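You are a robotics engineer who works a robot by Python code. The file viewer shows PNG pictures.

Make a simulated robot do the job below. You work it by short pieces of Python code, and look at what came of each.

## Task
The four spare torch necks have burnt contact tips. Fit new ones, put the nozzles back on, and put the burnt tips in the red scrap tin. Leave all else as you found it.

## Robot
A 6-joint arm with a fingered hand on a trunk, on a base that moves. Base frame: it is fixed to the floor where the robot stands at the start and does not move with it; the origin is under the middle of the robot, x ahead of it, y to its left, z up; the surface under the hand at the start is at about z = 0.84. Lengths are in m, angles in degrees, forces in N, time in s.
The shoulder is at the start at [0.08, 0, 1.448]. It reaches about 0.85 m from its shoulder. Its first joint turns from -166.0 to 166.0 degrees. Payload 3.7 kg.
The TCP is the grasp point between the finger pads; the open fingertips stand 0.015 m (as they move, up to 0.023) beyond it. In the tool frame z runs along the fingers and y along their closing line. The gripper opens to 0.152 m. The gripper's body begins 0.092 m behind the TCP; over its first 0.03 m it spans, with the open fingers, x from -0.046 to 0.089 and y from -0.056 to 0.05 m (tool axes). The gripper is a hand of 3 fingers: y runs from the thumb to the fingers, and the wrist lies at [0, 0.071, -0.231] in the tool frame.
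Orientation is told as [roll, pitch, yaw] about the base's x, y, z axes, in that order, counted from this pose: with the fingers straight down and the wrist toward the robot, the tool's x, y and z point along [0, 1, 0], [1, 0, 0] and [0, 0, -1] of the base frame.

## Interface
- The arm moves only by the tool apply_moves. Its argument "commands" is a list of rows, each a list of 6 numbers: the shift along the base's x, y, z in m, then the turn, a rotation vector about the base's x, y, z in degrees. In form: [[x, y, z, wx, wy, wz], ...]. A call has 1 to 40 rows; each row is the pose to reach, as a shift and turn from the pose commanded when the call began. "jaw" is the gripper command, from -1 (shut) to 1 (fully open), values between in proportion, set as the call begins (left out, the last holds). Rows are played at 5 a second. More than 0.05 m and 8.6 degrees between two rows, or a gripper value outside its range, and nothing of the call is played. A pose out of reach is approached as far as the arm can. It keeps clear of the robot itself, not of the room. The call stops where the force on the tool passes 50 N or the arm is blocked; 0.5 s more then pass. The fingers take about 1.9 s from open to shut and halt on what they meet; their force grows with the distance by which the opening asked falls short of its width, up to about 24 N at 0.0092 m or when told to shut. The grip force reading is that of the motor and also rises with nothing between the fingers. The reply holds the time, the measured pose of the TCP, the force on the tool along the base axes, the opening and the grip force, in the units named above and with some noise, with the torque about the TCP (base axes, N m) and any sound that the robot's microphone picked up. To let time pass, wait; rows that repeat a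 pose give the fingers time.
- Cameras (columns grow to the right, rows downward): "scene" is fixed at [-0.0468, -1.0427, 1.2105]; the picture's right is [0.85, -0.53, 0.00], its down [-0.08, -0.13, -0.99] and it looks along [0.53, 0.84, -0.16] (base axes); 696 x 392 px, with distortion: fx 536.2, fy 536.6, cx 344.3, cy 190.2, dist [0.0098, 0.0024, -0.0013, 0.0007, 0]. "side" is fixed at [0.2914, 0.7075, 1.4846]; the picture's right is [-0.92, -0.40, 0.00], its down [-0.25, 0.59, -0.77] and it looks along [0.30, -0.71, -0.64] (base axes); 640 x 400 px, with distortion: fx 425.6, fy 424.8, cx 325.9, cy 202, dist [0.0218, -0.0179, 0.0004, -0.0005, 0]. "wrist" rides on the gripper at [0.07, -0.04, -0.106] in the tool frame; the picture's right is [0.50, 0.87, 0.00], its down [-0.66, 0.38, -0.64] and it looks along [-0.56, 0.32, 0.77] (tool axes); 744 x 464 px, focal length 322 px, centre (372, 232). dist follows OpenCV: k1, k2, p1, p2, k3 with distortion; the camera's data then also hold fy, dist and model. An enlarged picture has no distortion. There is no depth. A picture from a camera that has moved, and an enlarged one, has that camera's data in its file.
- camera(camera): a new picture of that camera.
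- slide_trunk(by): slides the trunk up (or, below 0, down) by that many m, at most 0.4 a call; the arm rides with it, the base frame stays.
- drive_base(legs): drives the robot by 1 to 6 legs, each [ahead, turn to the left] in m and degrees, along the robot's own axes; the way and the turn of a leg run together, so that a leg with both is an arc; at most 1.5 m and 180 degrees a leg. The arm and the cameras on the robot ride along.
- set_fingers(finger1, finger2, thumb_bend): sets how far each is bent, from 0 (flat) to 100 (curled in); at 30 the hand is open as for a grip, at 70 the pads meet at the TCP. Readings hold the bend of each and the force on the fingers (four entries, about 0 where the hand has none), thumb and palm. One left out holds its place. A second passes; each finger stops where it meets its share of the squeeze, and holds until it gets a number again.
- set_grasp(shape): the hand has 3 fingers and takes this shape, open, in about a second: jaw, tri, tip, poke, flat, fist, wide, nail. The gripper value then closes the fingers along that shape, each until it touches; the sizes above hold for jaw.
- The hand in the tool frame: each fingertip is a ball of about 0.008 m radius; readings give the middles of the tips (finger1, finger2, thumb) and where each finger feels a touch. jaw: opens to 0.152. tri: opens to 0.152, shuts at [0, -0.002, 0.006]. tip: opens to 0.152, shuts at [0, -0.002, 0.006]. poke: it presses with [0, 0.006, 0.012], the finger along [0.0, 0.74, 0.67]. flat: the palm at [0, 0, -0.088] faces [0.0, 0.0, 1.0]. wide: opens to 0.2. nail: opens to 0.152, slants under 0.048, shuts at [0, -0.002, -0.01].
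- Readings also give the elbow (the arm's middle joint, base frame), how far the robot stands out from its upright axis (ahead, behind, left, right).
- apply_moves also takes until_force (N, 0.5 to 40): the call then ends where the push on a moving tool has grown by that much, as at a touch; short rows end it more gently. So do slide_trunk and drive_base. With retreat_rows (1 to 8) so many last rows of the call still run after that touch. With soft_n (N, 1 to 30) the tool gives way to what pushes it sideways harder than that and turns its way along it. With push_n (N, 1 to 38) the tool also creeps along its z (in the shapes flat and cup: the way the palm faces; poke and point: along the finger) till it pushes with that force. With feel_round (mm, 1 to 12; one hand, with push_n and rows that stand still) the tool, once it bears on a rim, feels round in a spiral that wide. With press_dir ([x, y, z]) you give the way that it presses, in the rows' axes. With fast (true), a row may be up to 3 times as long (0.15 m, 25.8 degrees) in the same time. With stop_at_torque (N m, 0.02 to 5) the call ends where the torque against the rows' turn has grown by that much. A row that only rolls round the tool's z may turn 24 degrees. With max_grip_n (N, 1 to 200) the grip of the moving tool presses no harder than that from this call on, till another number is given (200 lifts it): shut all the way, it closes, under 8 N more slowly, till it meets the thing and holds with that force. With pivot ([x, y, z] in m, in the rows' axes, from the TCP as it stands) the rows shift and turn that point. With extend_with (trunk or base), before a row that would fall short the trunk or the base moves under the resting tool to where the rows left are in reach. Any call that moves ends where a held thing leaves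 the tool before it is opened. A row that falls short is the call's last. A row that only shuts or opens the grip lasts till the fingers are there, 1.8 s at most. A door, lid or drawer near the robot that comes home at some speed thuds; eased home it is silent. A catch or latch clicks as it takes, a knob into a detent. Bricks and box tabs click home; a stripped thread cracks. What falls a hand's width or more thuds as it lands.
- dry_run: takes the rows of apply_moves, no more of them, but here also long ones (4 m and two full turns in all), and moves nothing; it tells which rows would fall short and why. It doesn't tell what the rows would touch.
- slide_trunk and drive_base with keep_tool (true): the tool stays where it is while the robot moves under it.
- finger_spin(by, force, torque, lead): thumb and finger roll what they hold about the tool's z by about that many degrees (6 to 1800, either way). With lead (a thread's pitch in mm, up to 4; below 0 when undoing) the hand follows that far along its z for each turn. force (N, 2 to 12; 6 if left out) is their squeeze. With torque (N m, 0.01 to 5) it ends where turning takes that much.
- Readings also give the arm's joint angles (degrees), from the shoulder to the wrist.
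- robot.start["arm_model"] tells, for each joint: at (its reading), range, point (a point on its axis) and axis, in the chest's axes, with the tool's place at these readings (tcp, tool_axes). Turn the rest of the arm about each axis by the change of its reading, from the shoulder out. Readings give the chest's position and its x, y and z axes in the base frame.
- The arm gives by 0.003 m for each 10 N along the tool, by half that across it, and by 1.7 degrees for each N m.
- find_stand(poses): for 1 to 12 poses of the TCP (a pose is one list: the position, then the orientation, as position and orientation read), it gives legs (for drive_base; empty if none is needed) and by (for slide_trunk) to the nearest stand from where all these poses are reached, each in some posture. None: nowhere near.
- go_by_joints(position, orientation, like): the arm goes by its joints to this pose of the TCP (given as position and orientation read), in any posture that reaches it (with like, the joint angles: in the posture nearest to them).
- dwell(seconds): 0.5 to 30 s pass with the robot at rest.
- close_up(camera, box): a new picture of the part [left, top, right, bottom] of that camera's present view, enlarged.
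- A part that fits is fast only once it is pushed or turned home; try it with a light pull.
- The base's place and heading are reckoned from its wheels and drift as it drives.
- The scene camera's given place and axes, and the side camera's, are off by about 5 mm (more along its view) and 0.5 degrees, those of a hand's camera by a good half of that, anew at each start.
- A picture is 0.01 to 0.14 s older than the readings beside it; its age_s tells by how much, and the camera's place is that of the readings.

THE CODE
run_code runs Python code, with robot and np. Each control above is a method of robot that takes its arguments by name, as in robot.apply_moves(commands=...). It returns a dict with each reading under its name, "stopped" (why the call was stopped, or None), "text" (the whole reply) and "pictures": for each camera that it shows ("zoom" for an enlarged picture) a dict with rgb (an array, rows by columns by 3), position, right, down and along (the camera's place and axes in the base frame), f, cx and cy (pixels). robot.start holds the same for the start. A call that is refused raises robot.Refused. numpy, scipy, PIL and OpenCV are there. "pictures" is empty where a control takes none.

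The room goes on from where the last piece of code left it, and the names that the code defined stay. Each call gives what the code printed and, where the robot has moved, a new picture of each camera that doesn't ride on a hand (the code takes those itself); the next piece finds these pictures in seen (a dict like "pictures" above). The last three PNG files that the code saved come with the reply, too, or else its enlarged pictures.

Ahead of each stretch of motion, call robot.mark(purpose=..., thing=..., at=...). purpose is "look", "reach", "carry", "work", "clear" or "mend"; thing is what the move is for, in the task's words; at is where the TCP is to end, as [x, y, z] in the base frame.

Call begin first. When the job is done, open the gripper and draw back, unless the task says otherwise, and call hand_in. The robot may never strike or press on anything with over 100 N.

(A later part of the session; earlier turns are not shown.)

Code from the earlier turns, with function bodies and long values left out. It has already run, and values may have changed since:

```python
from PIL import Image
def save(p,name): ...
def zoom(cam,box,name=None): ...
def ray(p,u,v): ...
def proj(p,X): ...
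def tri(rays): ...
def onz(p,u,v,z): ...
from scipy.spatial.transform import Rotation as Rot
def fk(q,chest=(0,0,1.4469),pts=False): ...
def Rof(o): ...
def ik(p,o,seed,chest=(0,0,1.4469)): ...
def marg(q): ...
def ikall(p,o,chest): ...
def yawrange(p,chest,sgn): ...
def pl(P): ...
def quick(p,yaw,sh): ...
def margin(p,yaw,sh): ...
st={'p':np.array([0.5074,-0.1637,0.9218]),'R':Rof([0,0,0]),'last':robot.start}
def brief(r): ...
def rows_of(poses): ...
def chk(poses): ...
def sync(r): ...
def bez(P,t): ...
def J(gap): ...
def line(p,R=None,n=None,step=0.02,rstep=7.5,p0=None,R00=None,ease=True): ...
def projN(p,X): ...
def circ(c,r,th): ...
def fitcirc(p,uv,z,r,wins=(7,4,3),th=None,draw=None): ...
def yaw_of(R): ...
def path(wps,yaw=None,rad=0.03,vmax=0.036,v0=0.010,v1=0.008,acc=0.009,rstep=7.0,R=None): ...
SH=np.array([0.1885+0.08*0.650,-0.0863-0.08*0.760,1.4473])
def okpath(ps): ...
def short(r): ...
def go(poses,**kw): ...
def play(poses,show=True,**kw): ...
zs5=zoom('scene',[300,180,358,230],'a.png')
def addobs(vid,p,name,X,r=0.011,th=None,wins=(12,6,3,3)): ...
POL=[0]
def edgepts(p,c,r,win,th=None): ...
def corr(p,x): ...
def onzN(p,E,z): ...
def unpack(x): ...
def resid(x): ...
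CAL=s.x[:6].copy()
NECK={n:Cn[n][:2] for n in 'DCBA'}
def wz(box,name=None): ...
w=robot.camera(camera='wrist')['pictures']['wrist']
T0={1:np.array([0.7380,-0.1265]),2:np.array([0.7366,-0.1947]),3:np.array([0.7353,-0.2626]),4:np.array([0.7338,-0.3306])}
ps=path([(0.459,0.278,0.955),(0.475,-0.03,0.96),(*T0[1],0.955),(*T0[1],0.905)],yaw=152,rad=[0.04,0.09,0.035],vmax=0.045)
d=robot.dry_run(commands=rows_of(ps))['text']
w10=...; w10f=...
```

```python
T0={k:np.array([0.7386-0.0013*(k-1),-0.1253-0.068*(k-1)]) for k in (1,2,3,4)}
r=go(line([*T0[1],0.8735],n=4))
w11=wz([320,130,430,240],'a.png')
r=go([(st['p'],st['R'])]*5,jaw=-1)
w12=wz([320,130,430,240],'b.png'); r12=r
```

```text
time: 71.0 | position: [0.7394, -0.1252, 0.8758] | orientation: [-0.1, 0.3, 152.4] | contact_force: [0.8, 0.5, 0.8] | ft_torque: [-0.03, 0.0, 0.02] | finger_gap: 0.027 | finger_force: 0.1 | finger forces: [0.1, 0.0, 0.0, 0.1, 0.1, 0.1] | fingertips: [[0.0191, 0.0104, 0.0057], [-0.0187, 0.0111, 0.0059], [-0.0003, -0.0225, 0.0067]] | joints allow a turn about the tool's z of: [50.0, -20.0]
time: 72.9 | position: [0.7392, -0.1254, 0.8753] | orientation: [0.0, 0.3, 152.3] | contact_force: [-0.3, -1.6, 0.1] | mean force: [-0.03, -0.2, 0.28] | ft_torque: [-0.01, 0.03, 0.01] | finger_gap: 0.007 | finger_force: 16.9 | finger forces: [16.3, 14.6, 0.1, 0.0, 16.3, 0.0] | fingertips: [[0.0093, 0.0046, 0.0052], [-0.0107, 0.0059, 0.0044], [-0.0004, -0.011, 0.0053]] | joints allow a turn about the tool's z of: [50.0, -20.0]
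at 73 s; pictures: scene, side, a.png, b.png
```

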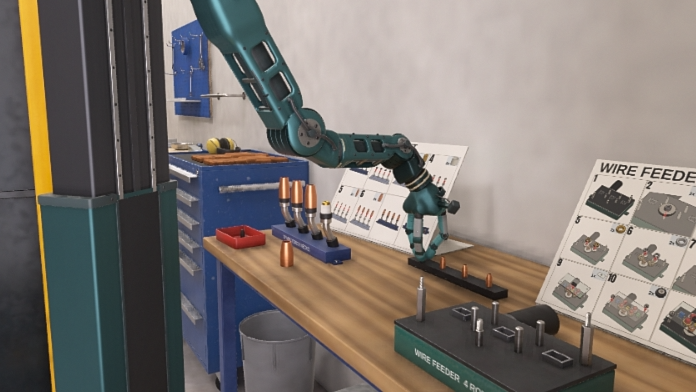

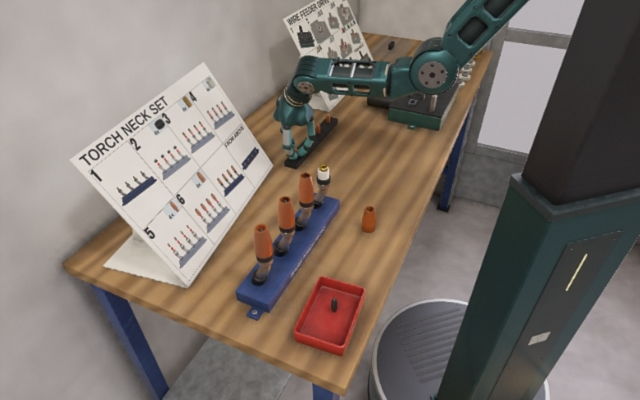

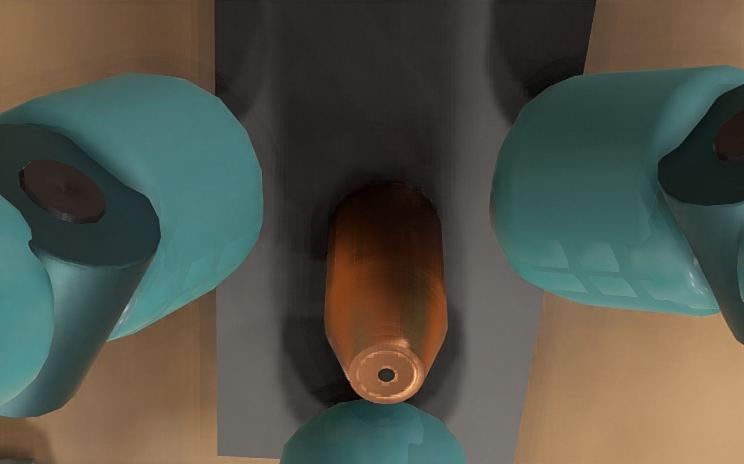

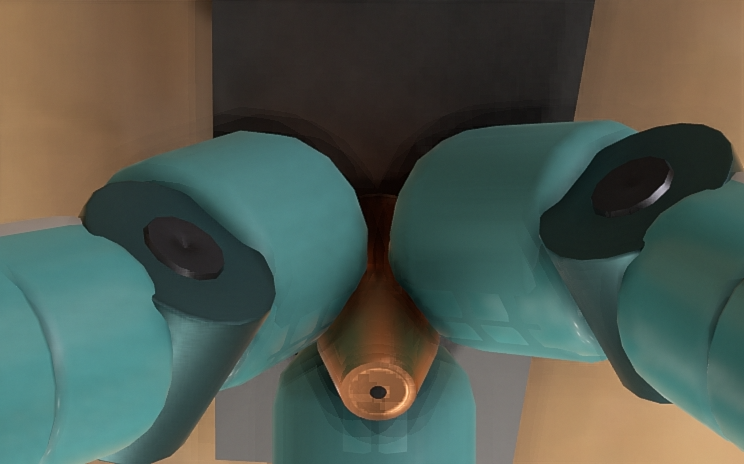

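```python
for y in range(120,205,10): print(y,np.round(quick((*NECK['D'],0.999),y,SH)),end='; ')
print()
ps=path([(*T0[1],0.94),(0.63,-0.005,1.045),(*NECK['D'],1.04),(*NECK['D'],1.018)],yaw=190,rad=[0.04,0.06,0.018],vmax=0.036,v0=0.006); okpath(ps)
print(np.array([p for p,R in ps]))
d=robot.dry_run(commands=rows_of(ps))['text']; print(d)
if d.startswith('every'):
    robot.mark(purpose='carry',thing='first new contact tip',at=[*map(float,NECK['D']),1.018])
    r=go(ps); r13=r
    w13=wz([320,110,430,240],'a.png'); zs13=zoom('scene',[300,170,358,220],'b.png'); zd13=zoom('side',[300,140,350,190],'c.png')
```

```text
120 [  98. -117.   78.]; 130 [ 101. -112.   71.]; 140 [ 104. -106.   63.]; 150 [ 106. -101.   55.]; 160 [109. -97.  47.]; 170 [111. -92.  38.]; 180 [113. -89.  29.]; 190 [114. -86.  20.]; 200 [115. -84.  10.]; 
rows 15 min margin 6.9 steps [0.035 5.877]
[[ 0.7386 -0.1253  0.8794]
 [ 0.7386 -0.1253  0.8911]
 [ 0.7382 -0.1249  0.9096]
 [ 0.7334 -0.1195  0.9343]
 [ 0.7186 -0.1032  0.9592]
 [ 0.6989 -0.0813  0.9784]
 [ 0.6791 -0.0594  0.9975]
 [ 0.6593 -0.0374  1.0166]
 [ 0.6383 -0.0143  1.0328]
 [ 0.6176  0.0083  1.0417]
 [ 0.6006  0.0268  1.042 ]
 [ 0.5885  0.0398  1.0396]
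 [ 0.5833  0.0454  1.0332]
 [ 0.5818  0.0471  1.0258]
 [ 0.5816  0.0473  1.018 ]]
every row is in reach
fingertips at the last pose, as now bent (base frame): [[0.579, 0.038, 1.013], [0.574, 0.056, 1.014], [0.593, 0.049, 1.013]]
time: 76.2 | position: [0.5813, 0.0476, 1.0182] | orientation: [0.1, -0.2, -170.0] | contact_force: [0.2, -0.4, -0.1] | ft_torque: [0.01, 0.04, 0.0] | finger_gap: 0.0073 | finger_force: 16.8 | finger forces: [15.9, 16.7, 0.2, 0.1, 17.1, 0.1] | fingertips: [[0.0093, 0.0046, 0.0052], [-0.0114, 0.0064, 0.0054], [0.0002, -0.0101, 0.0058]] | joints allow a turn about the tool's z of: [60.0, -10.0]
at 76 s; pictures: scene, side, a.png, b.png, c.png
```

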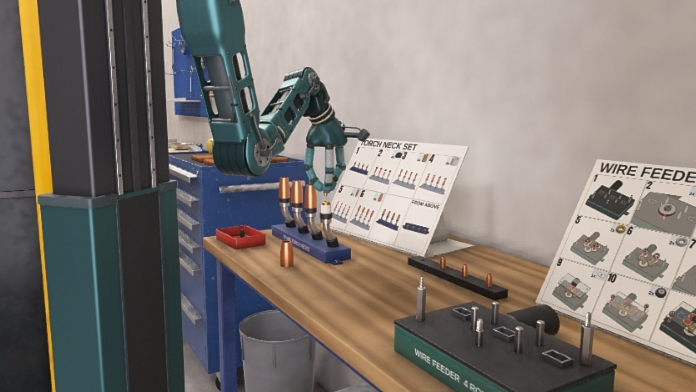

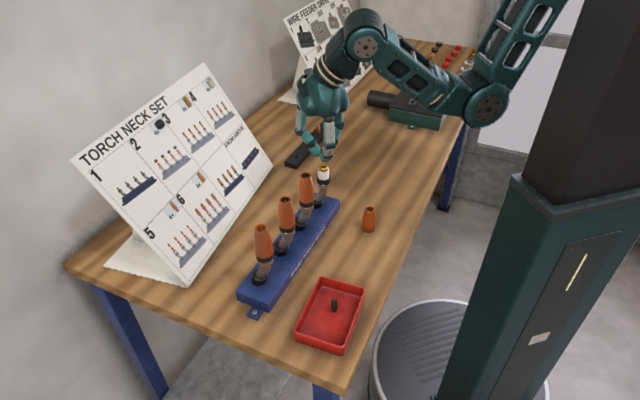

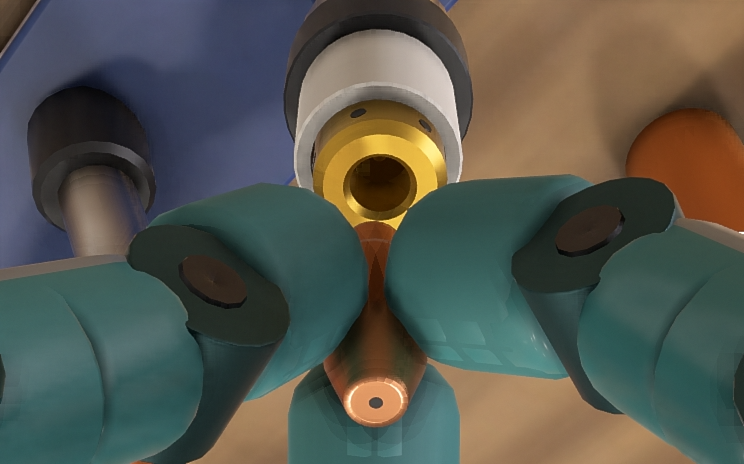

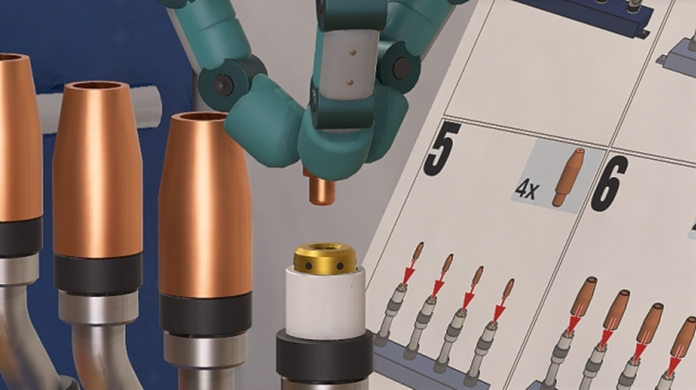

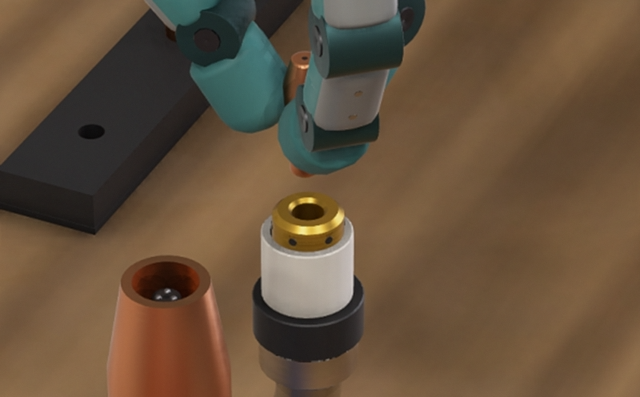

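```python
def hole(w,guess,z=0.980):
    POL[0]=1; h=fitcirc(w,projN(w,np.r_[guess,z]),z,0.0051,wins=(9,5,3)); POL[0]=0; return h
h=hole(w13,NECK['D']); print('hole',h)
def lat(p,uv_obj,z_obj,uv_ref,z_ref,near):
    # sideways offset of the object from the vertical through the reference, along the camera's horizontal right
    def plane(uv):
        o,d=ray(p,*uv); n=np.array([d[1],-d[0]]); n/=np.linalg.norm(n); return n,n@(o[:2]-near)
    n,a=plane(uv_obj); n2,b=plane(uv_ref); return n,a-b
L=[lat(zs13,(322,200),0,(325.3,258),0,NECK['D']),lat(zd13,(302.5,168),0,(308.5,211),0,NECK['D']),lat(w13,(376.5,235),0,projN(w13,h[0]),0,NECK['D'])]
print(L); print(np.linalg.lstsq(np.array([l[0] for l in L]),np.array([l[1] for l in L]),rcond=None)[0])
print('top',onz(w13,376,403,1.0182+0.0085))
Image.fromarray(w13['rgb'][130:300,290:470]).resize((900,850),Image.BICUBIC).save('a.png')
Image.fromarray(zs13['rgb'][150:290,270:380]).resize((660,840),Image.BICUBIC).save('b.png')
```

```text
hole (array([0.5807, 0.0478, 0.98  ]), np.float64(0.005184772394992047), 0.03270296166425074)
[(array([ 0.8647, -0.5022]), np.float64(-0.0009108093993460582)), (array([-0.9149, -0.4037]), np.float64(-0.0014965990426917017)), (array([0.7495, 0.662 ]), np.float64(0.0005701690038937227))]
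[0.0001 0.0016]
top [0.5804 0.0496 1.0267]
at 76 s; pictures: a.png, b.png
```

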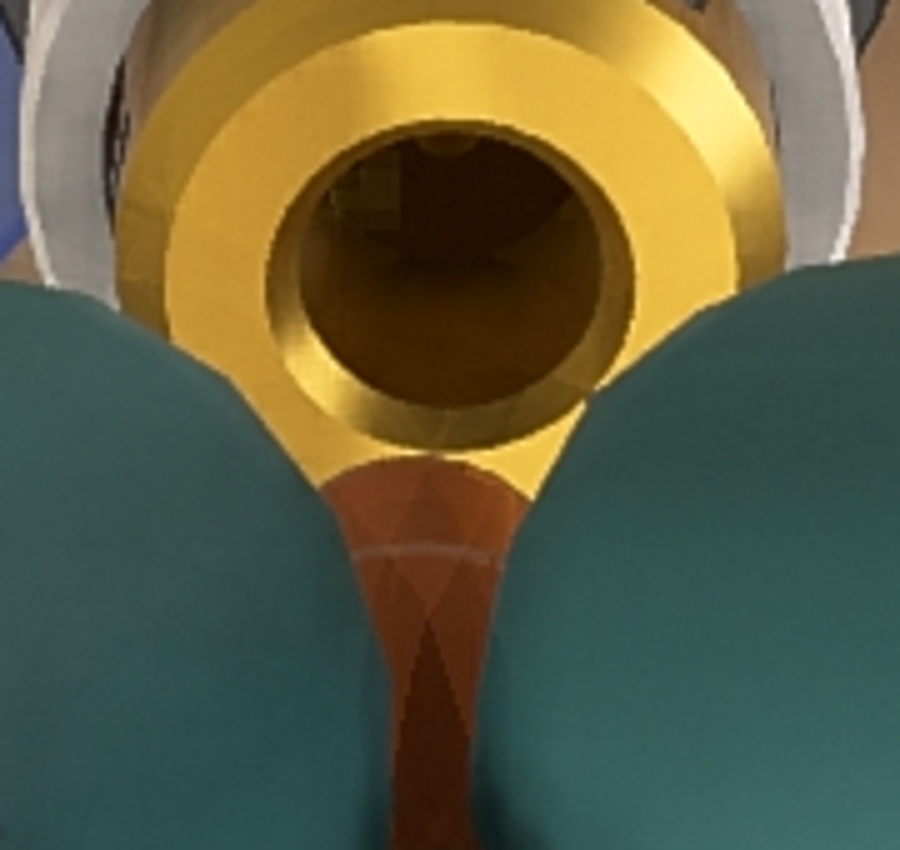

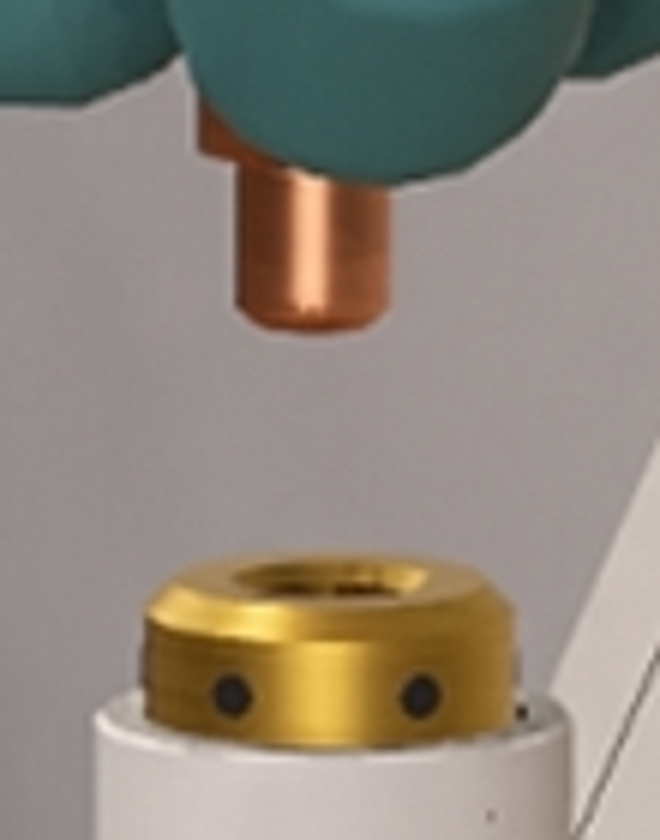

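```python
xy=st['p'][:2]+np.array([0.0,-0.0017])
robot.mark(purpose='work',thing='first new contact tip (into its holder)',at=[*map(float,xy),0.9965])
R_=st['R']
r=go([(np.r_[xy,z],R_) for z in (1.014,1.010,1.007,1.004,1.001,0.998,0.995,0.992)],until_force=6)
w14=wz([320,110,430,240],'a.png'); zs14=zoom('scene',[300,180,358,230],'b.png')
```

```text
time: 78.6 | position: [0.5823, 0.0451, 0.9962] | orientation: [0.1, -0.1, -170.1] | contact_force: [0.4, -0.1, 0.9] | ft_torque: [-0.04, -0.01, -0.01] | finger_gap: 0.0068 | finger_force: 23.8 | finger forces: [21.1, 22.0, 0.0, 0.0, 22.5, 0.0] | fingertips: [[0.0093, 0.0046, 0.0052], [-0.0094, 0.0063, 0.0047], [0.0002, -0.0101, 0.0058]] | joints allow a turn about the tool's z of: [60.0, -10.0] | stopped in row 8: the force on the tool changed by as much as was asked; the commanded pose now lies on the row's line, as far along as the tool got
at 79 s; pictures: scene, side, a.png, b.png
```

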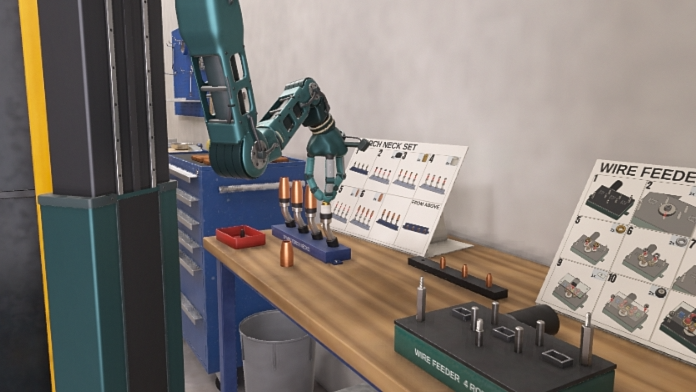

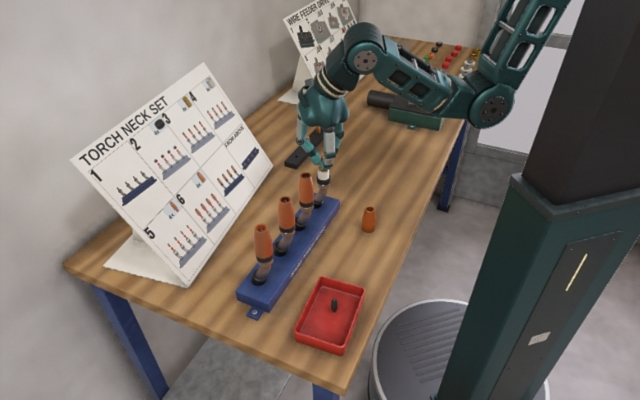

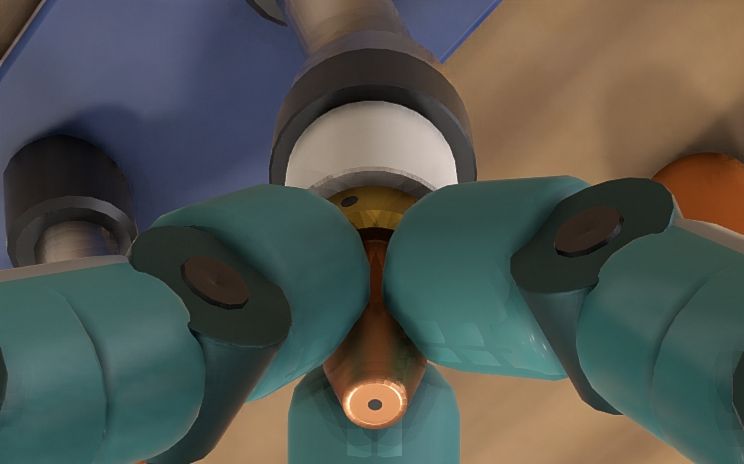

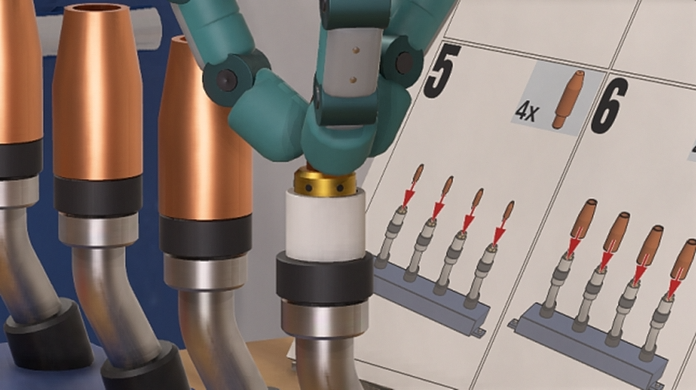

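```python
def twist(deg,off,dz=0,step=6,n=None):
    n=n or int(np.ceil(abs(deg)/step)); c=st['p']+np.r_[off,0]; out=[]
    for i in range(1,n+1):
        Rz=Rot.from_euler('z',deg*i/n,degrees=True).as_matrix()
        out.append((c-Rz@np.r_[off,0]+[0,0,dz],Rz@st['R']))
    return out
def play(poses,show=True,**kw):
    p0,Ra=st['p'].copy(),st['R']
    r=robot.apply_moves(commands=rows_of(poses),**kw); st['last']=r
    if any(k in kw for k in('push_n','soft_n')): sync(r)
    elif r['stopped']:
        m=np.array(r['position']); Rm=Rof(r['orientation']); P=[(p0,Ra)]+list(poses); best=None
        for (a,A),(b,B) in zip(P[:-1],P[1:]):
            rv=Rot.from_matrix(B@A.T).as_rotvec()
            for t in np.linspace(0,1,41):
                x=a+t*(np.array(b)-a); X=Rot.from_rotvec(rv*t).as_matrix()@A
                e=np.linalg.norm(x-m)**2+(0.3*Rot.from_matrix(X@Rm.T).magnitude())**2
                if best is None or e<best[0]: best=(e,x,X)
        st['p'],st['R']=best[1],best[2]
    else: st['p'],st['R']=np.array(poses[-1][0],float),poses[-1][1]
    if show: print(r['text'])
    return r
print(st['p'],yaw_of(st['R']))
robot.mark(purpose='work',thing='first new contact tip (twist tight)',at=[0.5816,0.046,0.9955])
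r=go(twist(-60,np.array([-0.0005,0.0013]),dz=-0.0008),stop_at_torque=0.1)
w15=wz([320,110,430,240],'a.png'); zs15=zoom('scene',[300,180,358,230],'b.png')
```

```text
[0.5816 0.0456 0.9962] 190.00000000000003
time: 81.0 | position: [0.5814, 0.0452, 0.9967] | orientation: [0.0, 0.2, 129.7] | contact_force: [-1.0, 0.4, 1.9] | ft_torque: [0.05, 0.01, 0.0] | finger_gap: 0.0068 | finger_force: 23.2 | finger forces: [21.9, 22.8, 0.1, 0.0, 22.6, 0.1] | fingertips: [[0.0093, 0.0046, 0.0052], [-0.0094, 0.0063, 0.0047], [0.0002, -0.0101, 0.0058]] | joints allow a turn about the tool's z of: [0.0, -70.0]
at 81 s; pictures: scene, side, a.png, b.png
```

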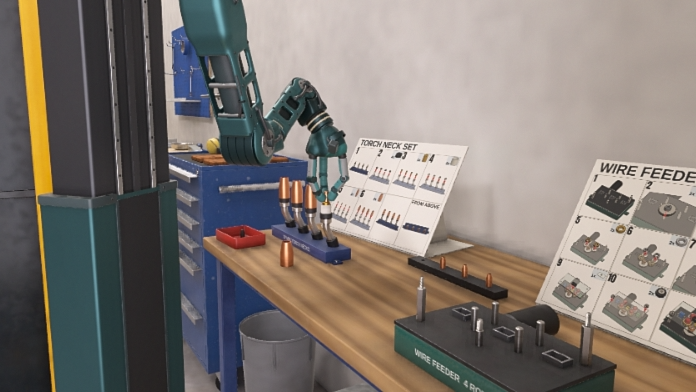

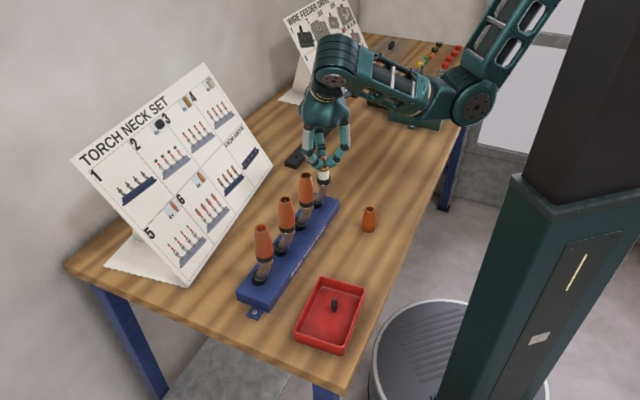

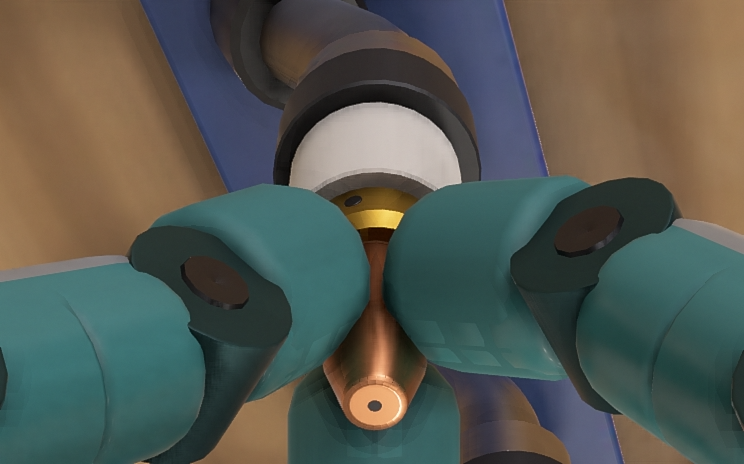

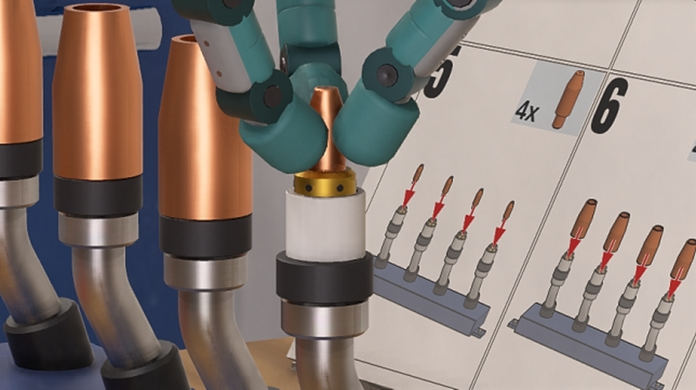

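```python
AXD=np.array([0.5814,0.0460])
p=np.r_[0.5816,0.0462,0.9965]
ps=[(st['p'],st['R'])]*2+line(p,Rof([0,0,194]),n=8,ease=False)
r=go(ps,jaw=J(0.022))
r=go([(st['p'],st['R'])]*4,jaw=-1)
r=go(twist(-66,np.array([-0.0002,0.0004]),dz=-0.0008),stop_at_torque=0.1)
w16=wz([320,110,430,240],'a.png'); zs16=zoom('scene',[300,180,358,230],'b.png')
```

```text
time: 84.5 | position: [0.5823, 0.0461, 0.9965] | orientation: [0.1, 0.3, -166.0] | contact_force: [-0.1, 0.6, -0.6] | ft_torque: [0.0, 0.02, 0.0] | finger_gap: 0.0216 | finger_force: 0.1 | finger forces: [0.1, 0.0, 0.0, 0.0, 0.1, 0.1] | fingertips: [[0.0173, 0.0106, 0.0072], [-0.0171, 0.0098, 0.0068], [0.0, -0.0185, 0.0058]] | joints allow a turn about the tool's z of: [70.0, 0.0]
time: 85.8 | position: [0.5818, 0.0462, 0.9962] | orientation: [0.1, 0.2, -166.1] | contact_force: [0.2, 0.3, -0.3] | mean force: [-0.14, 0.2, 0.08] | ft_torque: [0.0, 0.01, -0.01] | finger_gap: 0.0077 | finger_force: 16.5 | finger forces: [15.1, 16.7, 0.0, 0.0, 15.6, 0.1] | fingertips: [[0.0093, 0.005, 0.0058], [-0.0099, 0.0057, 0.0055], [0.0001, -0.0107, 0.0048]] | joints allow a turn about the tool's z of: [70.0, 0.0]
time: 88.4 | position: [0.5828, 0.0475, 0.9953] | orientation: [-0.1, 0.2, 128.0] | contact_force: [0.2, 0.7, 0.7] | ft_torque: [-0.01, 0.04, -0.01] | finger_gap: 0.0078 | finger_force: 16.5 | finger forces: [15.5, 16.6, 0.0, 0.1, 15.3, 0.0] | fingertips: [[0.0093, 0.005, 0.0058], [-0.0099, 0.0057, 0.0055], [0.0001, -0.0107, 0.0048]] | joints allow a turn about the tool's z of: [0.0, -70.0]
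at 88 s; pictures: scene, side, a.png, b.png
```

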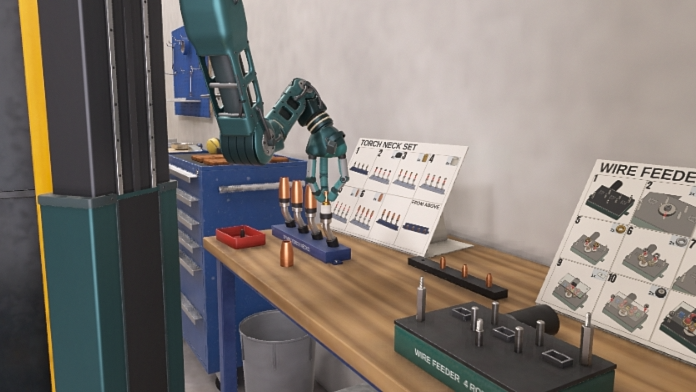

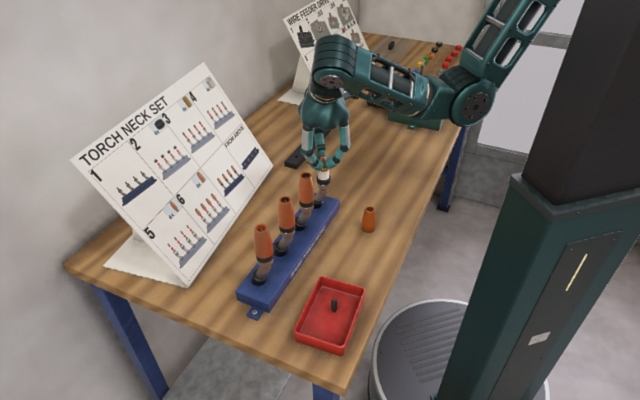

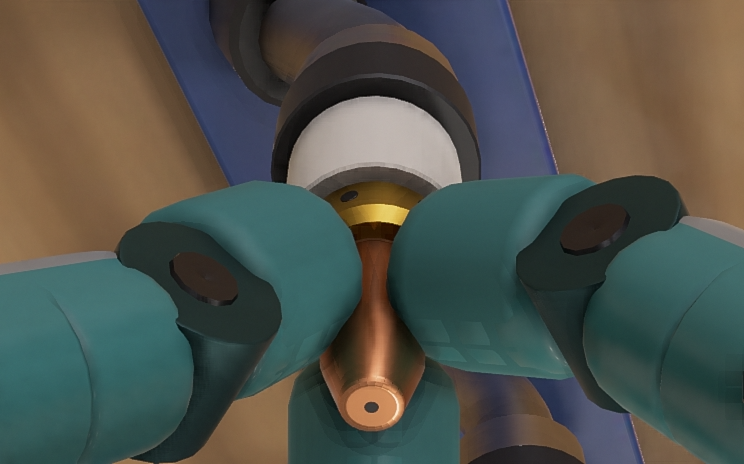

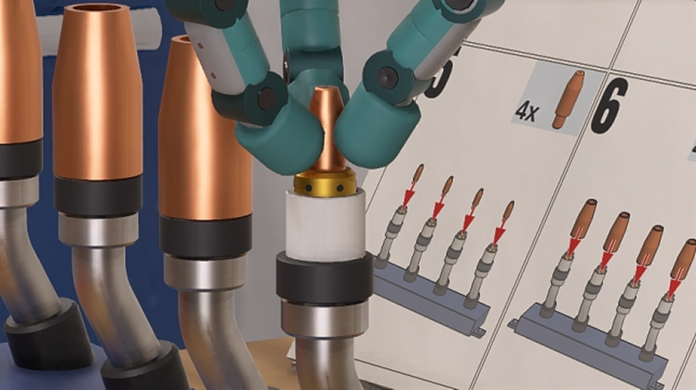

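```python
robot.mark(purpose='work',thing='first new contact tip (light pull to test)',at=[0.5816,0.046,1.0])
p0=st['p'].copy()
r=go(line(p0+[0,0,0.004],n=4,ease=False),until_force=3.5)
w17=wz([320,110,430,240],'a.png'); zs17=zoom('scene',[300,180,358,230],'b.png')
```

```text
time: 89.5 | position: [0.5827, 0.0459, 0.9994] | orientation: [-0.1, 0.2, 128.2] | contact_force: [-0.6, 1.0, 0.0] | ft_torque: [0.01, -0.01, 0.04] | finger_gap: 0.0078 | finger_force: 17.0 | finger forces: [15.0, 16.3, 0.0, 0.0, 15.3, 0.1] | fingertips: [[0.0093, 0.005, 0.0058], [-0.0099, 0.0057, 0.0055], [0.0001, -0.0107, 0.0048]] | joints allow a turn about the tool's z of: [0.0, -70.0]
at 90 s; pictures: scene, side, a.png, b.png
```

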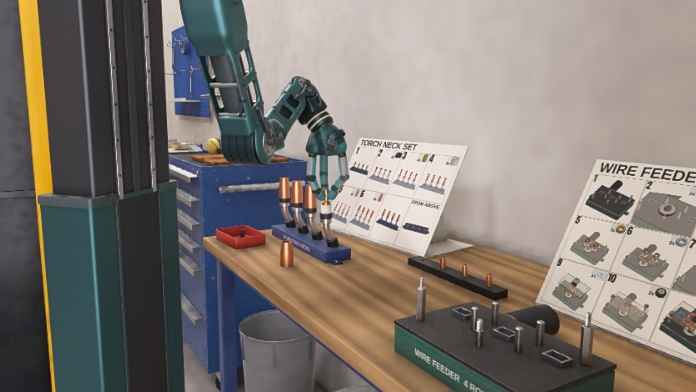

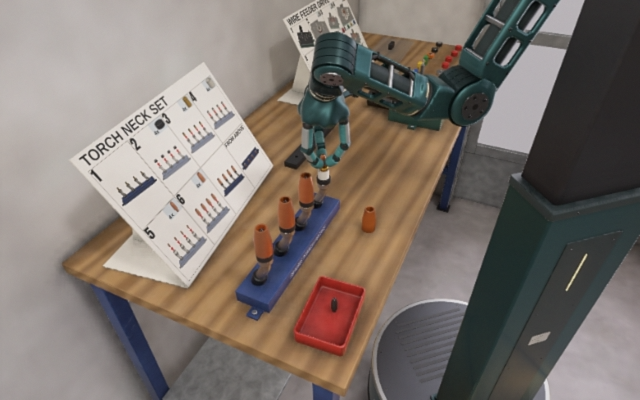

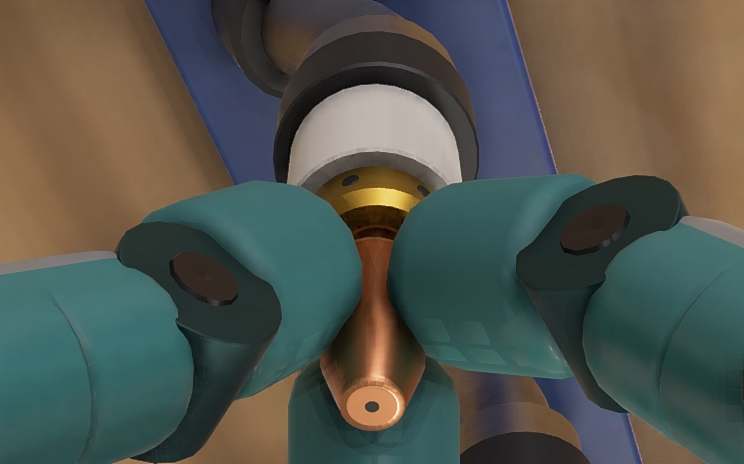

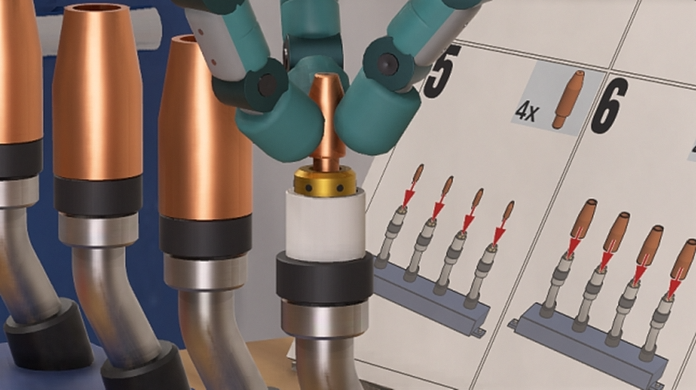

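```python
robot.mark(purpose='work',thing='first new contact tip (push home)',at=[0.5816,0.046,0.994])
xy=st['p'][:2]; R_=st['R']
r=go([(np.r_[xy,z],R_) for z in np.arange(0.998,0.9865,-0.0012)],until_force=18)
w18=wz([320,110,430,240],'a.png'); zs18=zoom('scene',[300,180,358,230])
Image.fromarray(np.hstack([z['rgb'][60:220,285:365] for z in (zs5,zs15,zs16,zs18)])).resize((1280,640),Image.BICUBIC).save('b.png')
```

```text
time: 91.7 | position: [0.582, 0.0475, 0.9936] | orientation: [-0.4, 0.3, 128.2] | contact_force: [-1.0, -1.0, 16.0] | ft_torque: [0.0, 0.02, -0.03] | finger_gap: 0.0087 | finger_force: 23.9 | finger forces: [24.5, 26.7, 0.0, 0.1, 26.0, 0.0] | fingertips: [[0.0093, 0.0056, 0.0051], [-0.009, 0.0044, 0.0063], [0.0001, -0.0107, 0.0048]] | joints allow a turn about the tool's z of: [0.0, -70.0]
at 92 s; pictures: scene, side, a.png, b.png
```

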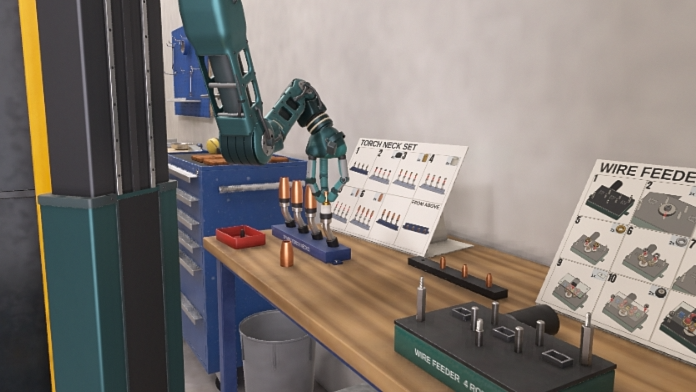

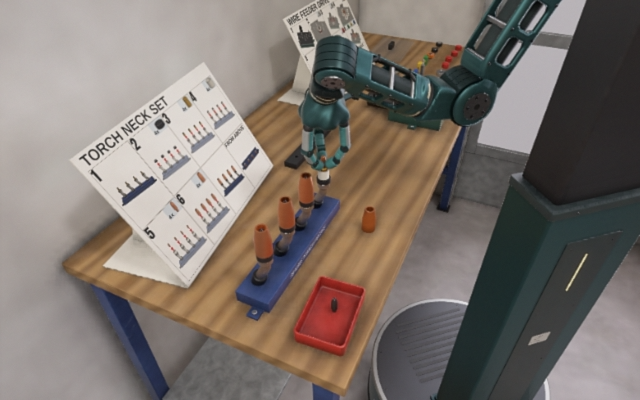

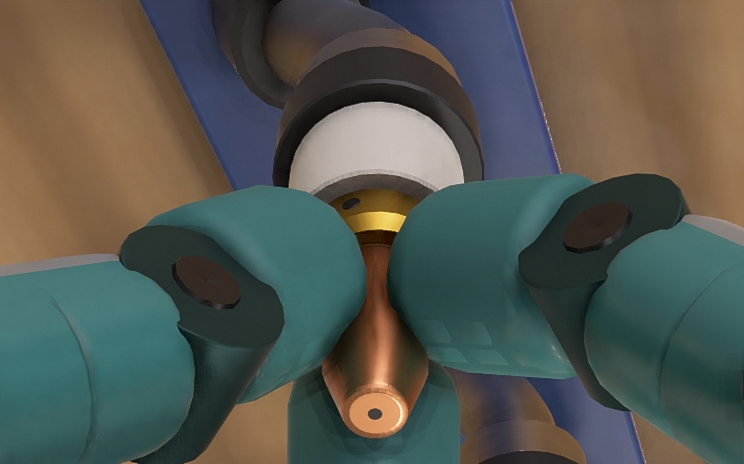

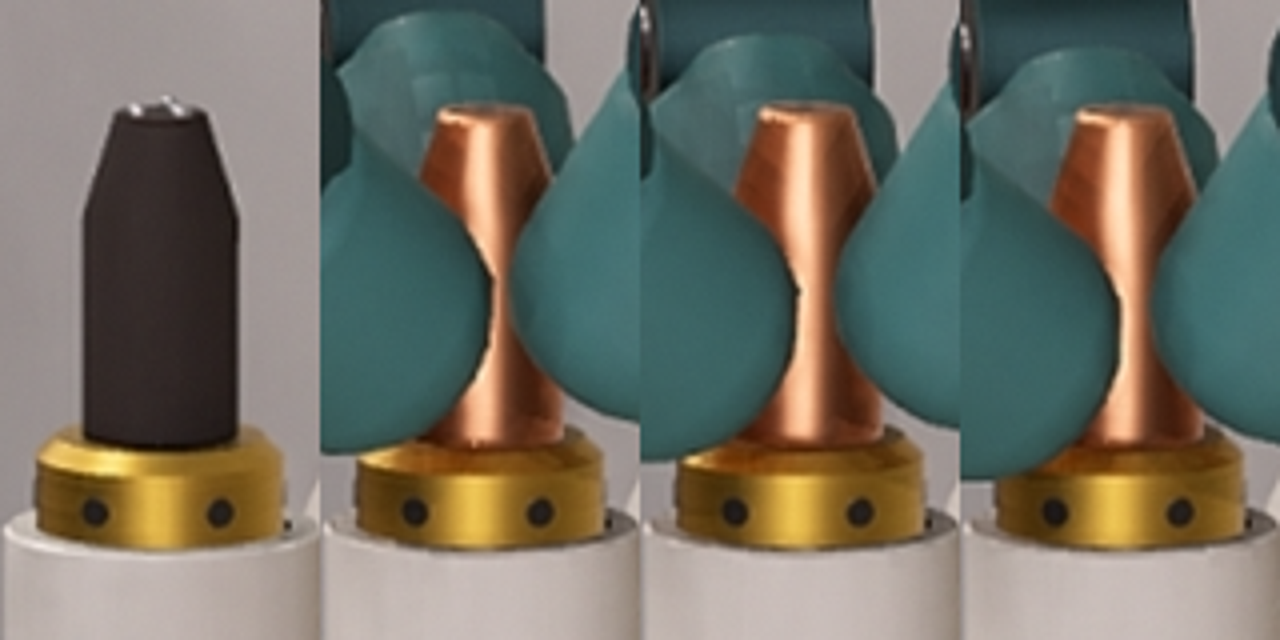

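```python
print(st['p'])
robot.mark(purpose='work',thing='first new contact tip (light pull to test)',at=[0.5816,0.046,0.998])
r=go(line(np.r_[xy,0.9942],n=2,ease=False))
r=go(line(np.r_[xy,0.9975],n=3,ease=False),until_force=4)
zs19=zoom('scene',[300,180,358,230],'a.png')
```

```text
[0.5811 0.0463 0.9872]
time: 92.6 | position: [0.5816, 0.0458, 0.9945] | orientation: [0.0, 0.2, 128.1] | contact_force: [-0.1, -0.3, 1.3] | ft_torque: [0.01, -0.01, -0.02] | finger_gap: 0.0086 | finger_force: 17.2 | finger forces: [22.1, 25.0, 0.1, 0.0, 23.6, 0.1] | fingertips: [[0.0093, 0.0056, 0.0051], [-0.0096, 0.0057, 0.0067], [0.0001, -0.0107, 0.0048]] | joints allow a turn about the tool's z of: [0.0, -70.0]
time: 93.4 | position: [0.5808, 0.0472, 0.9978] | orientation: [0.0, 0.1, 128.2] | contact_force: [-0.1, 0.6, -1.2] | ft_torque: [0.02, 0.06, -0.03] | finger_gap: 0.0089 | finger_force: 16.6 | finger forces: [16.3, 17.7, 0.1, 0.1, 14.8, 0.0] | fingertips: [[0.0096, 0.0046, 0.0064], [-0.0097, 0.0058, 0.006], [0.0001, -0.0107, 0.0048]] | joints allow a turn about the tool's z of: [0.0, -70.0]
at 93 s; pictures: scene, side, a.png
```

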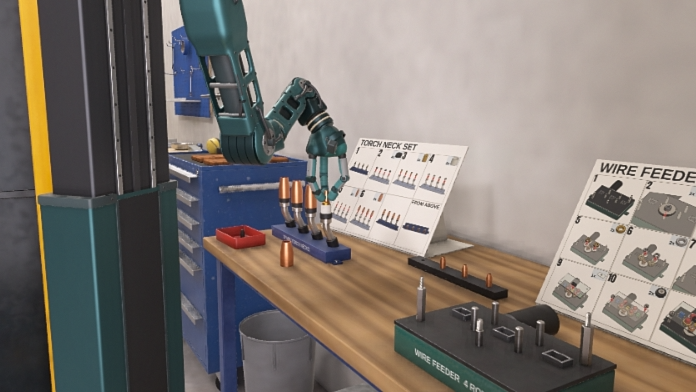

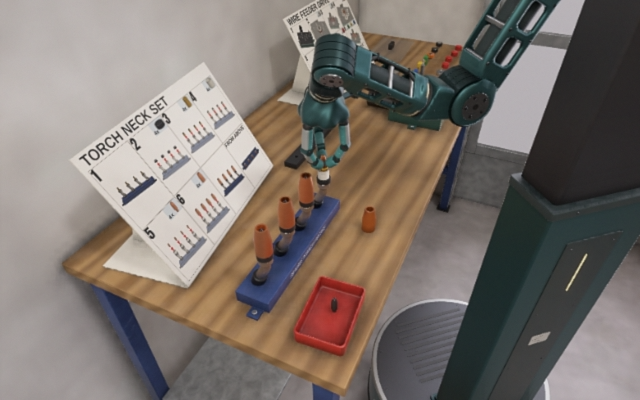

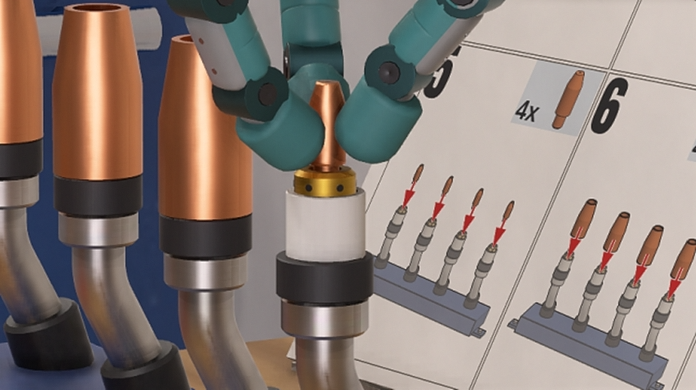

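```python
robot.mark(purpose='work',thing='first new contact tip (push and twist)',at=[0.5816,0.046,0.994])
ps=line(np.r_[0.5816,0.0462,0.9975],Rof([0,0,198]),n=9,ease=False); R_=Rof([0,0,198])
ps+=[(np.r_[0.5816,0.0462,z],R_) for z in (0.995,0.9925,0.990)]
r=go(ps)
r=go(twist(-72,np.array([0,0.0]),step=6),stop_at_torque=0.12)
zs20=zoom('scene',[300,180,358,230],'a.png')
```

```text
time: 96.3 | position: [0.5828, 0.0461, 0.9937] | orientation: [0.0, 0.3, -161.6] | contact_force: [-1.2, 0.0, 8.0] | ft_torque: [0.0, 0.01, 0.0] | finger_gap: 0.0088 | finger_force: 24.4 | finger forces: [22.0, 24.8, 0.0, 0.1, 21.9, 0.1] | fingertips: [[0.009, 0.0049, 0.0057], [-0.0097, 0.0058, 0.006], [0.0001, -0.0107, 0.0048]] | joints allow a turn about the tool's z of: [70.0, 0.0]
time: 99.2 | position: [0.5829, 0.0462, 0.9934] | orientation: [-0.4, 0.0, 126.2] | contact_force: [-0.9, 0.2, 8.3] | ft_torque: [0.01, 0.01, 0.08] | finger_gap: 0.0085 | finger_force: 23.9 | finger forces: [25.3, 25.3, 0.1, 0.1, 22.0, 0.1] | fingertips: [[0.009, 0.0049, 0.0057], [-0.0097, 0.0058, 0.006], [0.0, -0.0103, 0.0049]] | joints allow a turn about the tool's z of: [0.0, -70.0]
at 99 s; pictures: scene, side, a.png
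```

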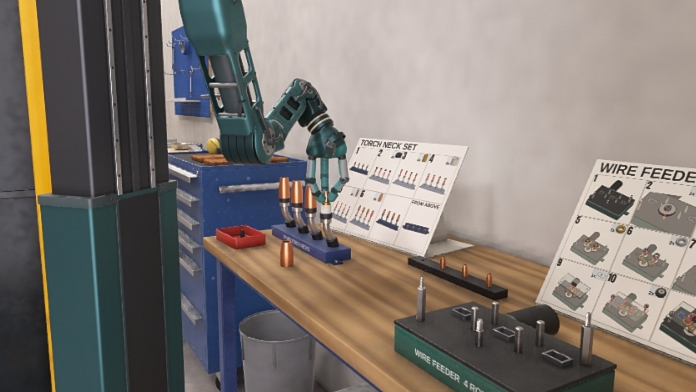

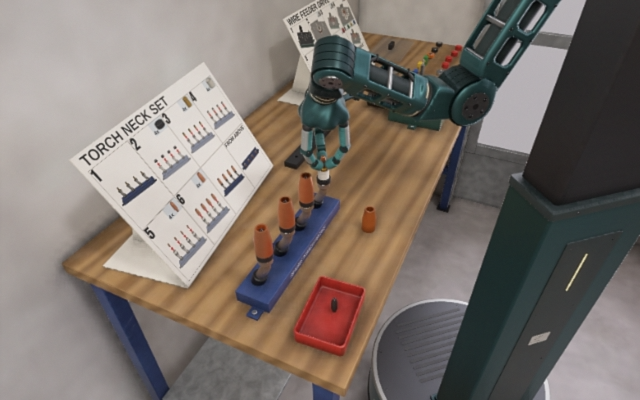

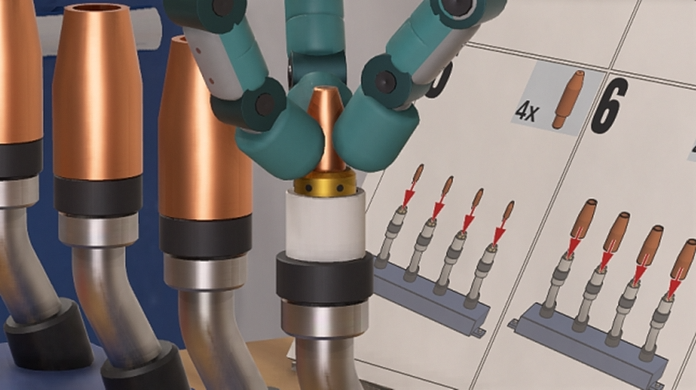

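```python
r=go([(np.r_[0.5816,0.0462,0.9955],st['R'])]); 
ps=[(st['p'],st['R'])]*1+line(np.r_[0.5816,0.0462,0.9965],Rof([0,0,198]),n=9,ease=False)
r=go(ps,jaw=J(0.022))
r=go([(st['p'],st['R'])]*4,jaw=-1)
r=go([(np.r_[0.5816,0.0462,z],st['R']) for z in (0.994,0.9915)])
r=go(twist(-72,np.array([0,0.0]),step=5),stop_at_torque=0.12)
zs21=zoom('scene',[300,180,358,230],'a.png')
```

```text
time: 99.9 | position: [0.5822, 0.0472, 0.9943] | orientation: [-0.1, 0.1, 126.0] | contact_force: [-0.6, 1.0, -1.0] | ft_torque: [0.0, -0.01, -0.02] | finger_gap: 0.0077 | finger_force: 16.5 | finger forces: [17.9, 19.2, 0.0, 0.1, 16.0, 0.1] | fingertips: [[0.0092, 0.006, 0.0053], [-0.0097, 0.0058, 0.006], [0.0, -0.0109, 0.0049]] | joints allow a turn about the tool's z of: [0.0, -70.0]
time: 103.1 | position: [0.5812, 0.0464, 0.9961] | orientation: [0.3, 0.1, -161.8] | contact_force: [-0.4, -0.1, -0.3] | ft_torque: [0.02, 0.0, 0.0] | finger_gap: 0.0224 | finger_force: 0.2 | finger forces: [0.1, 0.0, 0.0, 0.1, 0.0, 0.1] | fingertips: [[0.0169, 0.0095, 0.006], [-0.0167, 0.0099, 0.0067], [0.0003, -0.0186, 0.0062]] | joints allow a turn about the tool's z of: [70.0, 0.0]
time: 104.5 | position: [0.5817, 0.0469, 0.9959] | orientation: [0.3, 0.1, -161.9] | contact_force: [0.3, 0.4, 0.1] | mean force: [0.2, 0.48, 0.07] | ft_torque: [0.02, -0.01, 0.01] | finger_gap: 0.008 | finger_force: 16.7 | finger forces: [14.3, 15.2, 0.1, 0.0, 16.3, 0.1] | fingertips: [[0.0103, 0.0054, 0.0047], [-0.0115, 0.0061, 0.0053], [-0.0004, -0.0092, 0.0046]] | joints allow a turn about the tool's z of: [70.0, 0.0]
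time: 105.4 | position: [0.5825, 0.047, 0.9942] | orientation: [0.2, 0.5, -161.9] | contact_force: [0.7, 1.8, 8.0] | ft_torque: [0.04, -0.02, -0.03] | finger_gap: 0.0078 | finger_force: 24.0 | finger forces: [20.3, 21.7, 0.1, 0.1, 22.5, 0.0] | fingertips: [[0.0103, 0.0054, 0.0047], [-0.0096, 0.0056, 0.0051], [-0.0004, -0.0092, 0.0046]] | joints allow a turn about the tool's z of: [70.0, 0.0]
time: 108.8 | position: [0.5821, 0.0448, 0.9954] | orientation: [-0.5, 0.1, 126.0] | contact_force: [0.4, -1.6, 5.7] | ft_torque: [0.01, 0.01, -0.02] | finger_gap: 0.0077 | finger_force: 24.1 | finger forces: [22.9, 23.1, 0.1, 0.0, 23.0, 0.0] | fingertips: [[0.0103, 0.0054, 0.0047], [-0.0096, 0.0056, 0.0051], [-0.0004, -0.0092, 0.0046]] | joints allow a turn about the tool's z of: [0.0, -70.0]
at 109 s; pictures: scene, side, a.png
```

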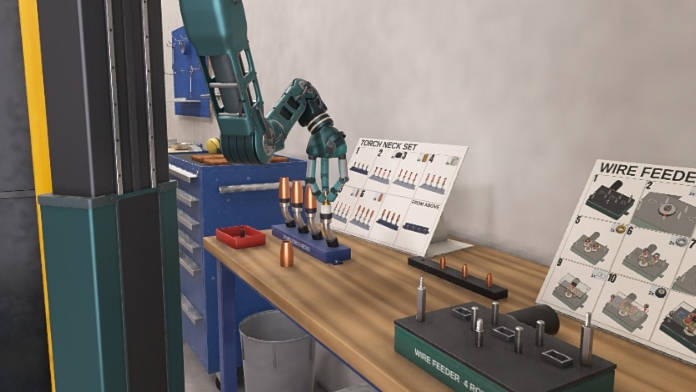

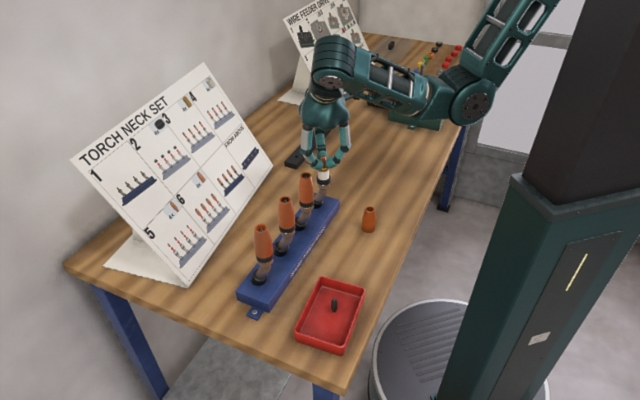

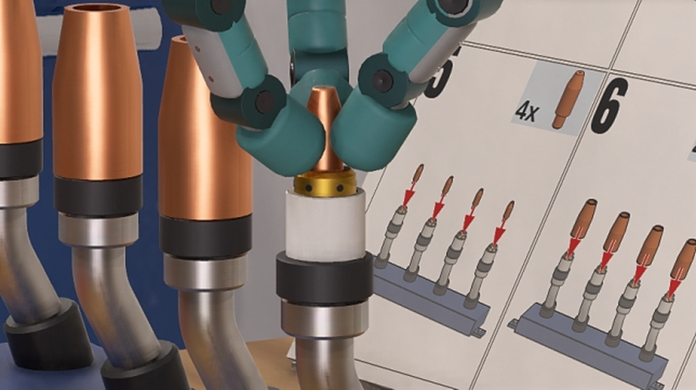

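```python
robot.mark(purpose='work',thing='first new contact tip (light pull to test)',at=[0.5816,0.046,0.999])
xy=st['p'][:2].copy()
r=go(line(np.r_[xy,0.9955],n=1,ease=False))
r=go(line(np.r_[xy,0.9995],n=4,ease=False),until_force=4)
zs22=zoom('scene',[300,180,358,230],'a.png')
```

```text
time: 109.4 | position: [0.5829, 0.0452, 0.9955] | orientation: [0.1, 0.3, 125.9] | contact_force: [-1.0, 0.1, 0.1] | ft_torque: [-0.01, 0.0, 0.0] | finger_gap: 0.0078 | finger_force: 16.8 | finger forces: [19.9, 19.4, 0.0, 0.0, 19.5, 0.0] | fingertips: [[0.0103, 0.0054, 0.0047], [-0.0093, 0.0056, 0.0057], [-0.0004, -0.0092, 0.0046]] | joints allow a turn about the tool's z of: [0.0, -70.0]
time: 110.7 | position: [0.5834, 0.0462, 0.9993] | orientation: [0.0, 0.3, 125.9] | contact_force: [-0.9, 0.1, 0.0] | ft_torque: [0.0, -0.02, 0.02] | finger_gap: 0.0072 | finger_force: 17.3 | finger forces: [15.6, 15.3, 0.0, 0.0, 14.8, 0.0] | fingertips: [[0.0103, 0.0054, 0.0047], [-0.0106, 0.0052, 0.0065], [0.0, -0.0091, 0.0059]] | joints allow a turn about the tool's z of: [0.0, -70.0]
at 111 s; pictures: scene, side, a.png
```

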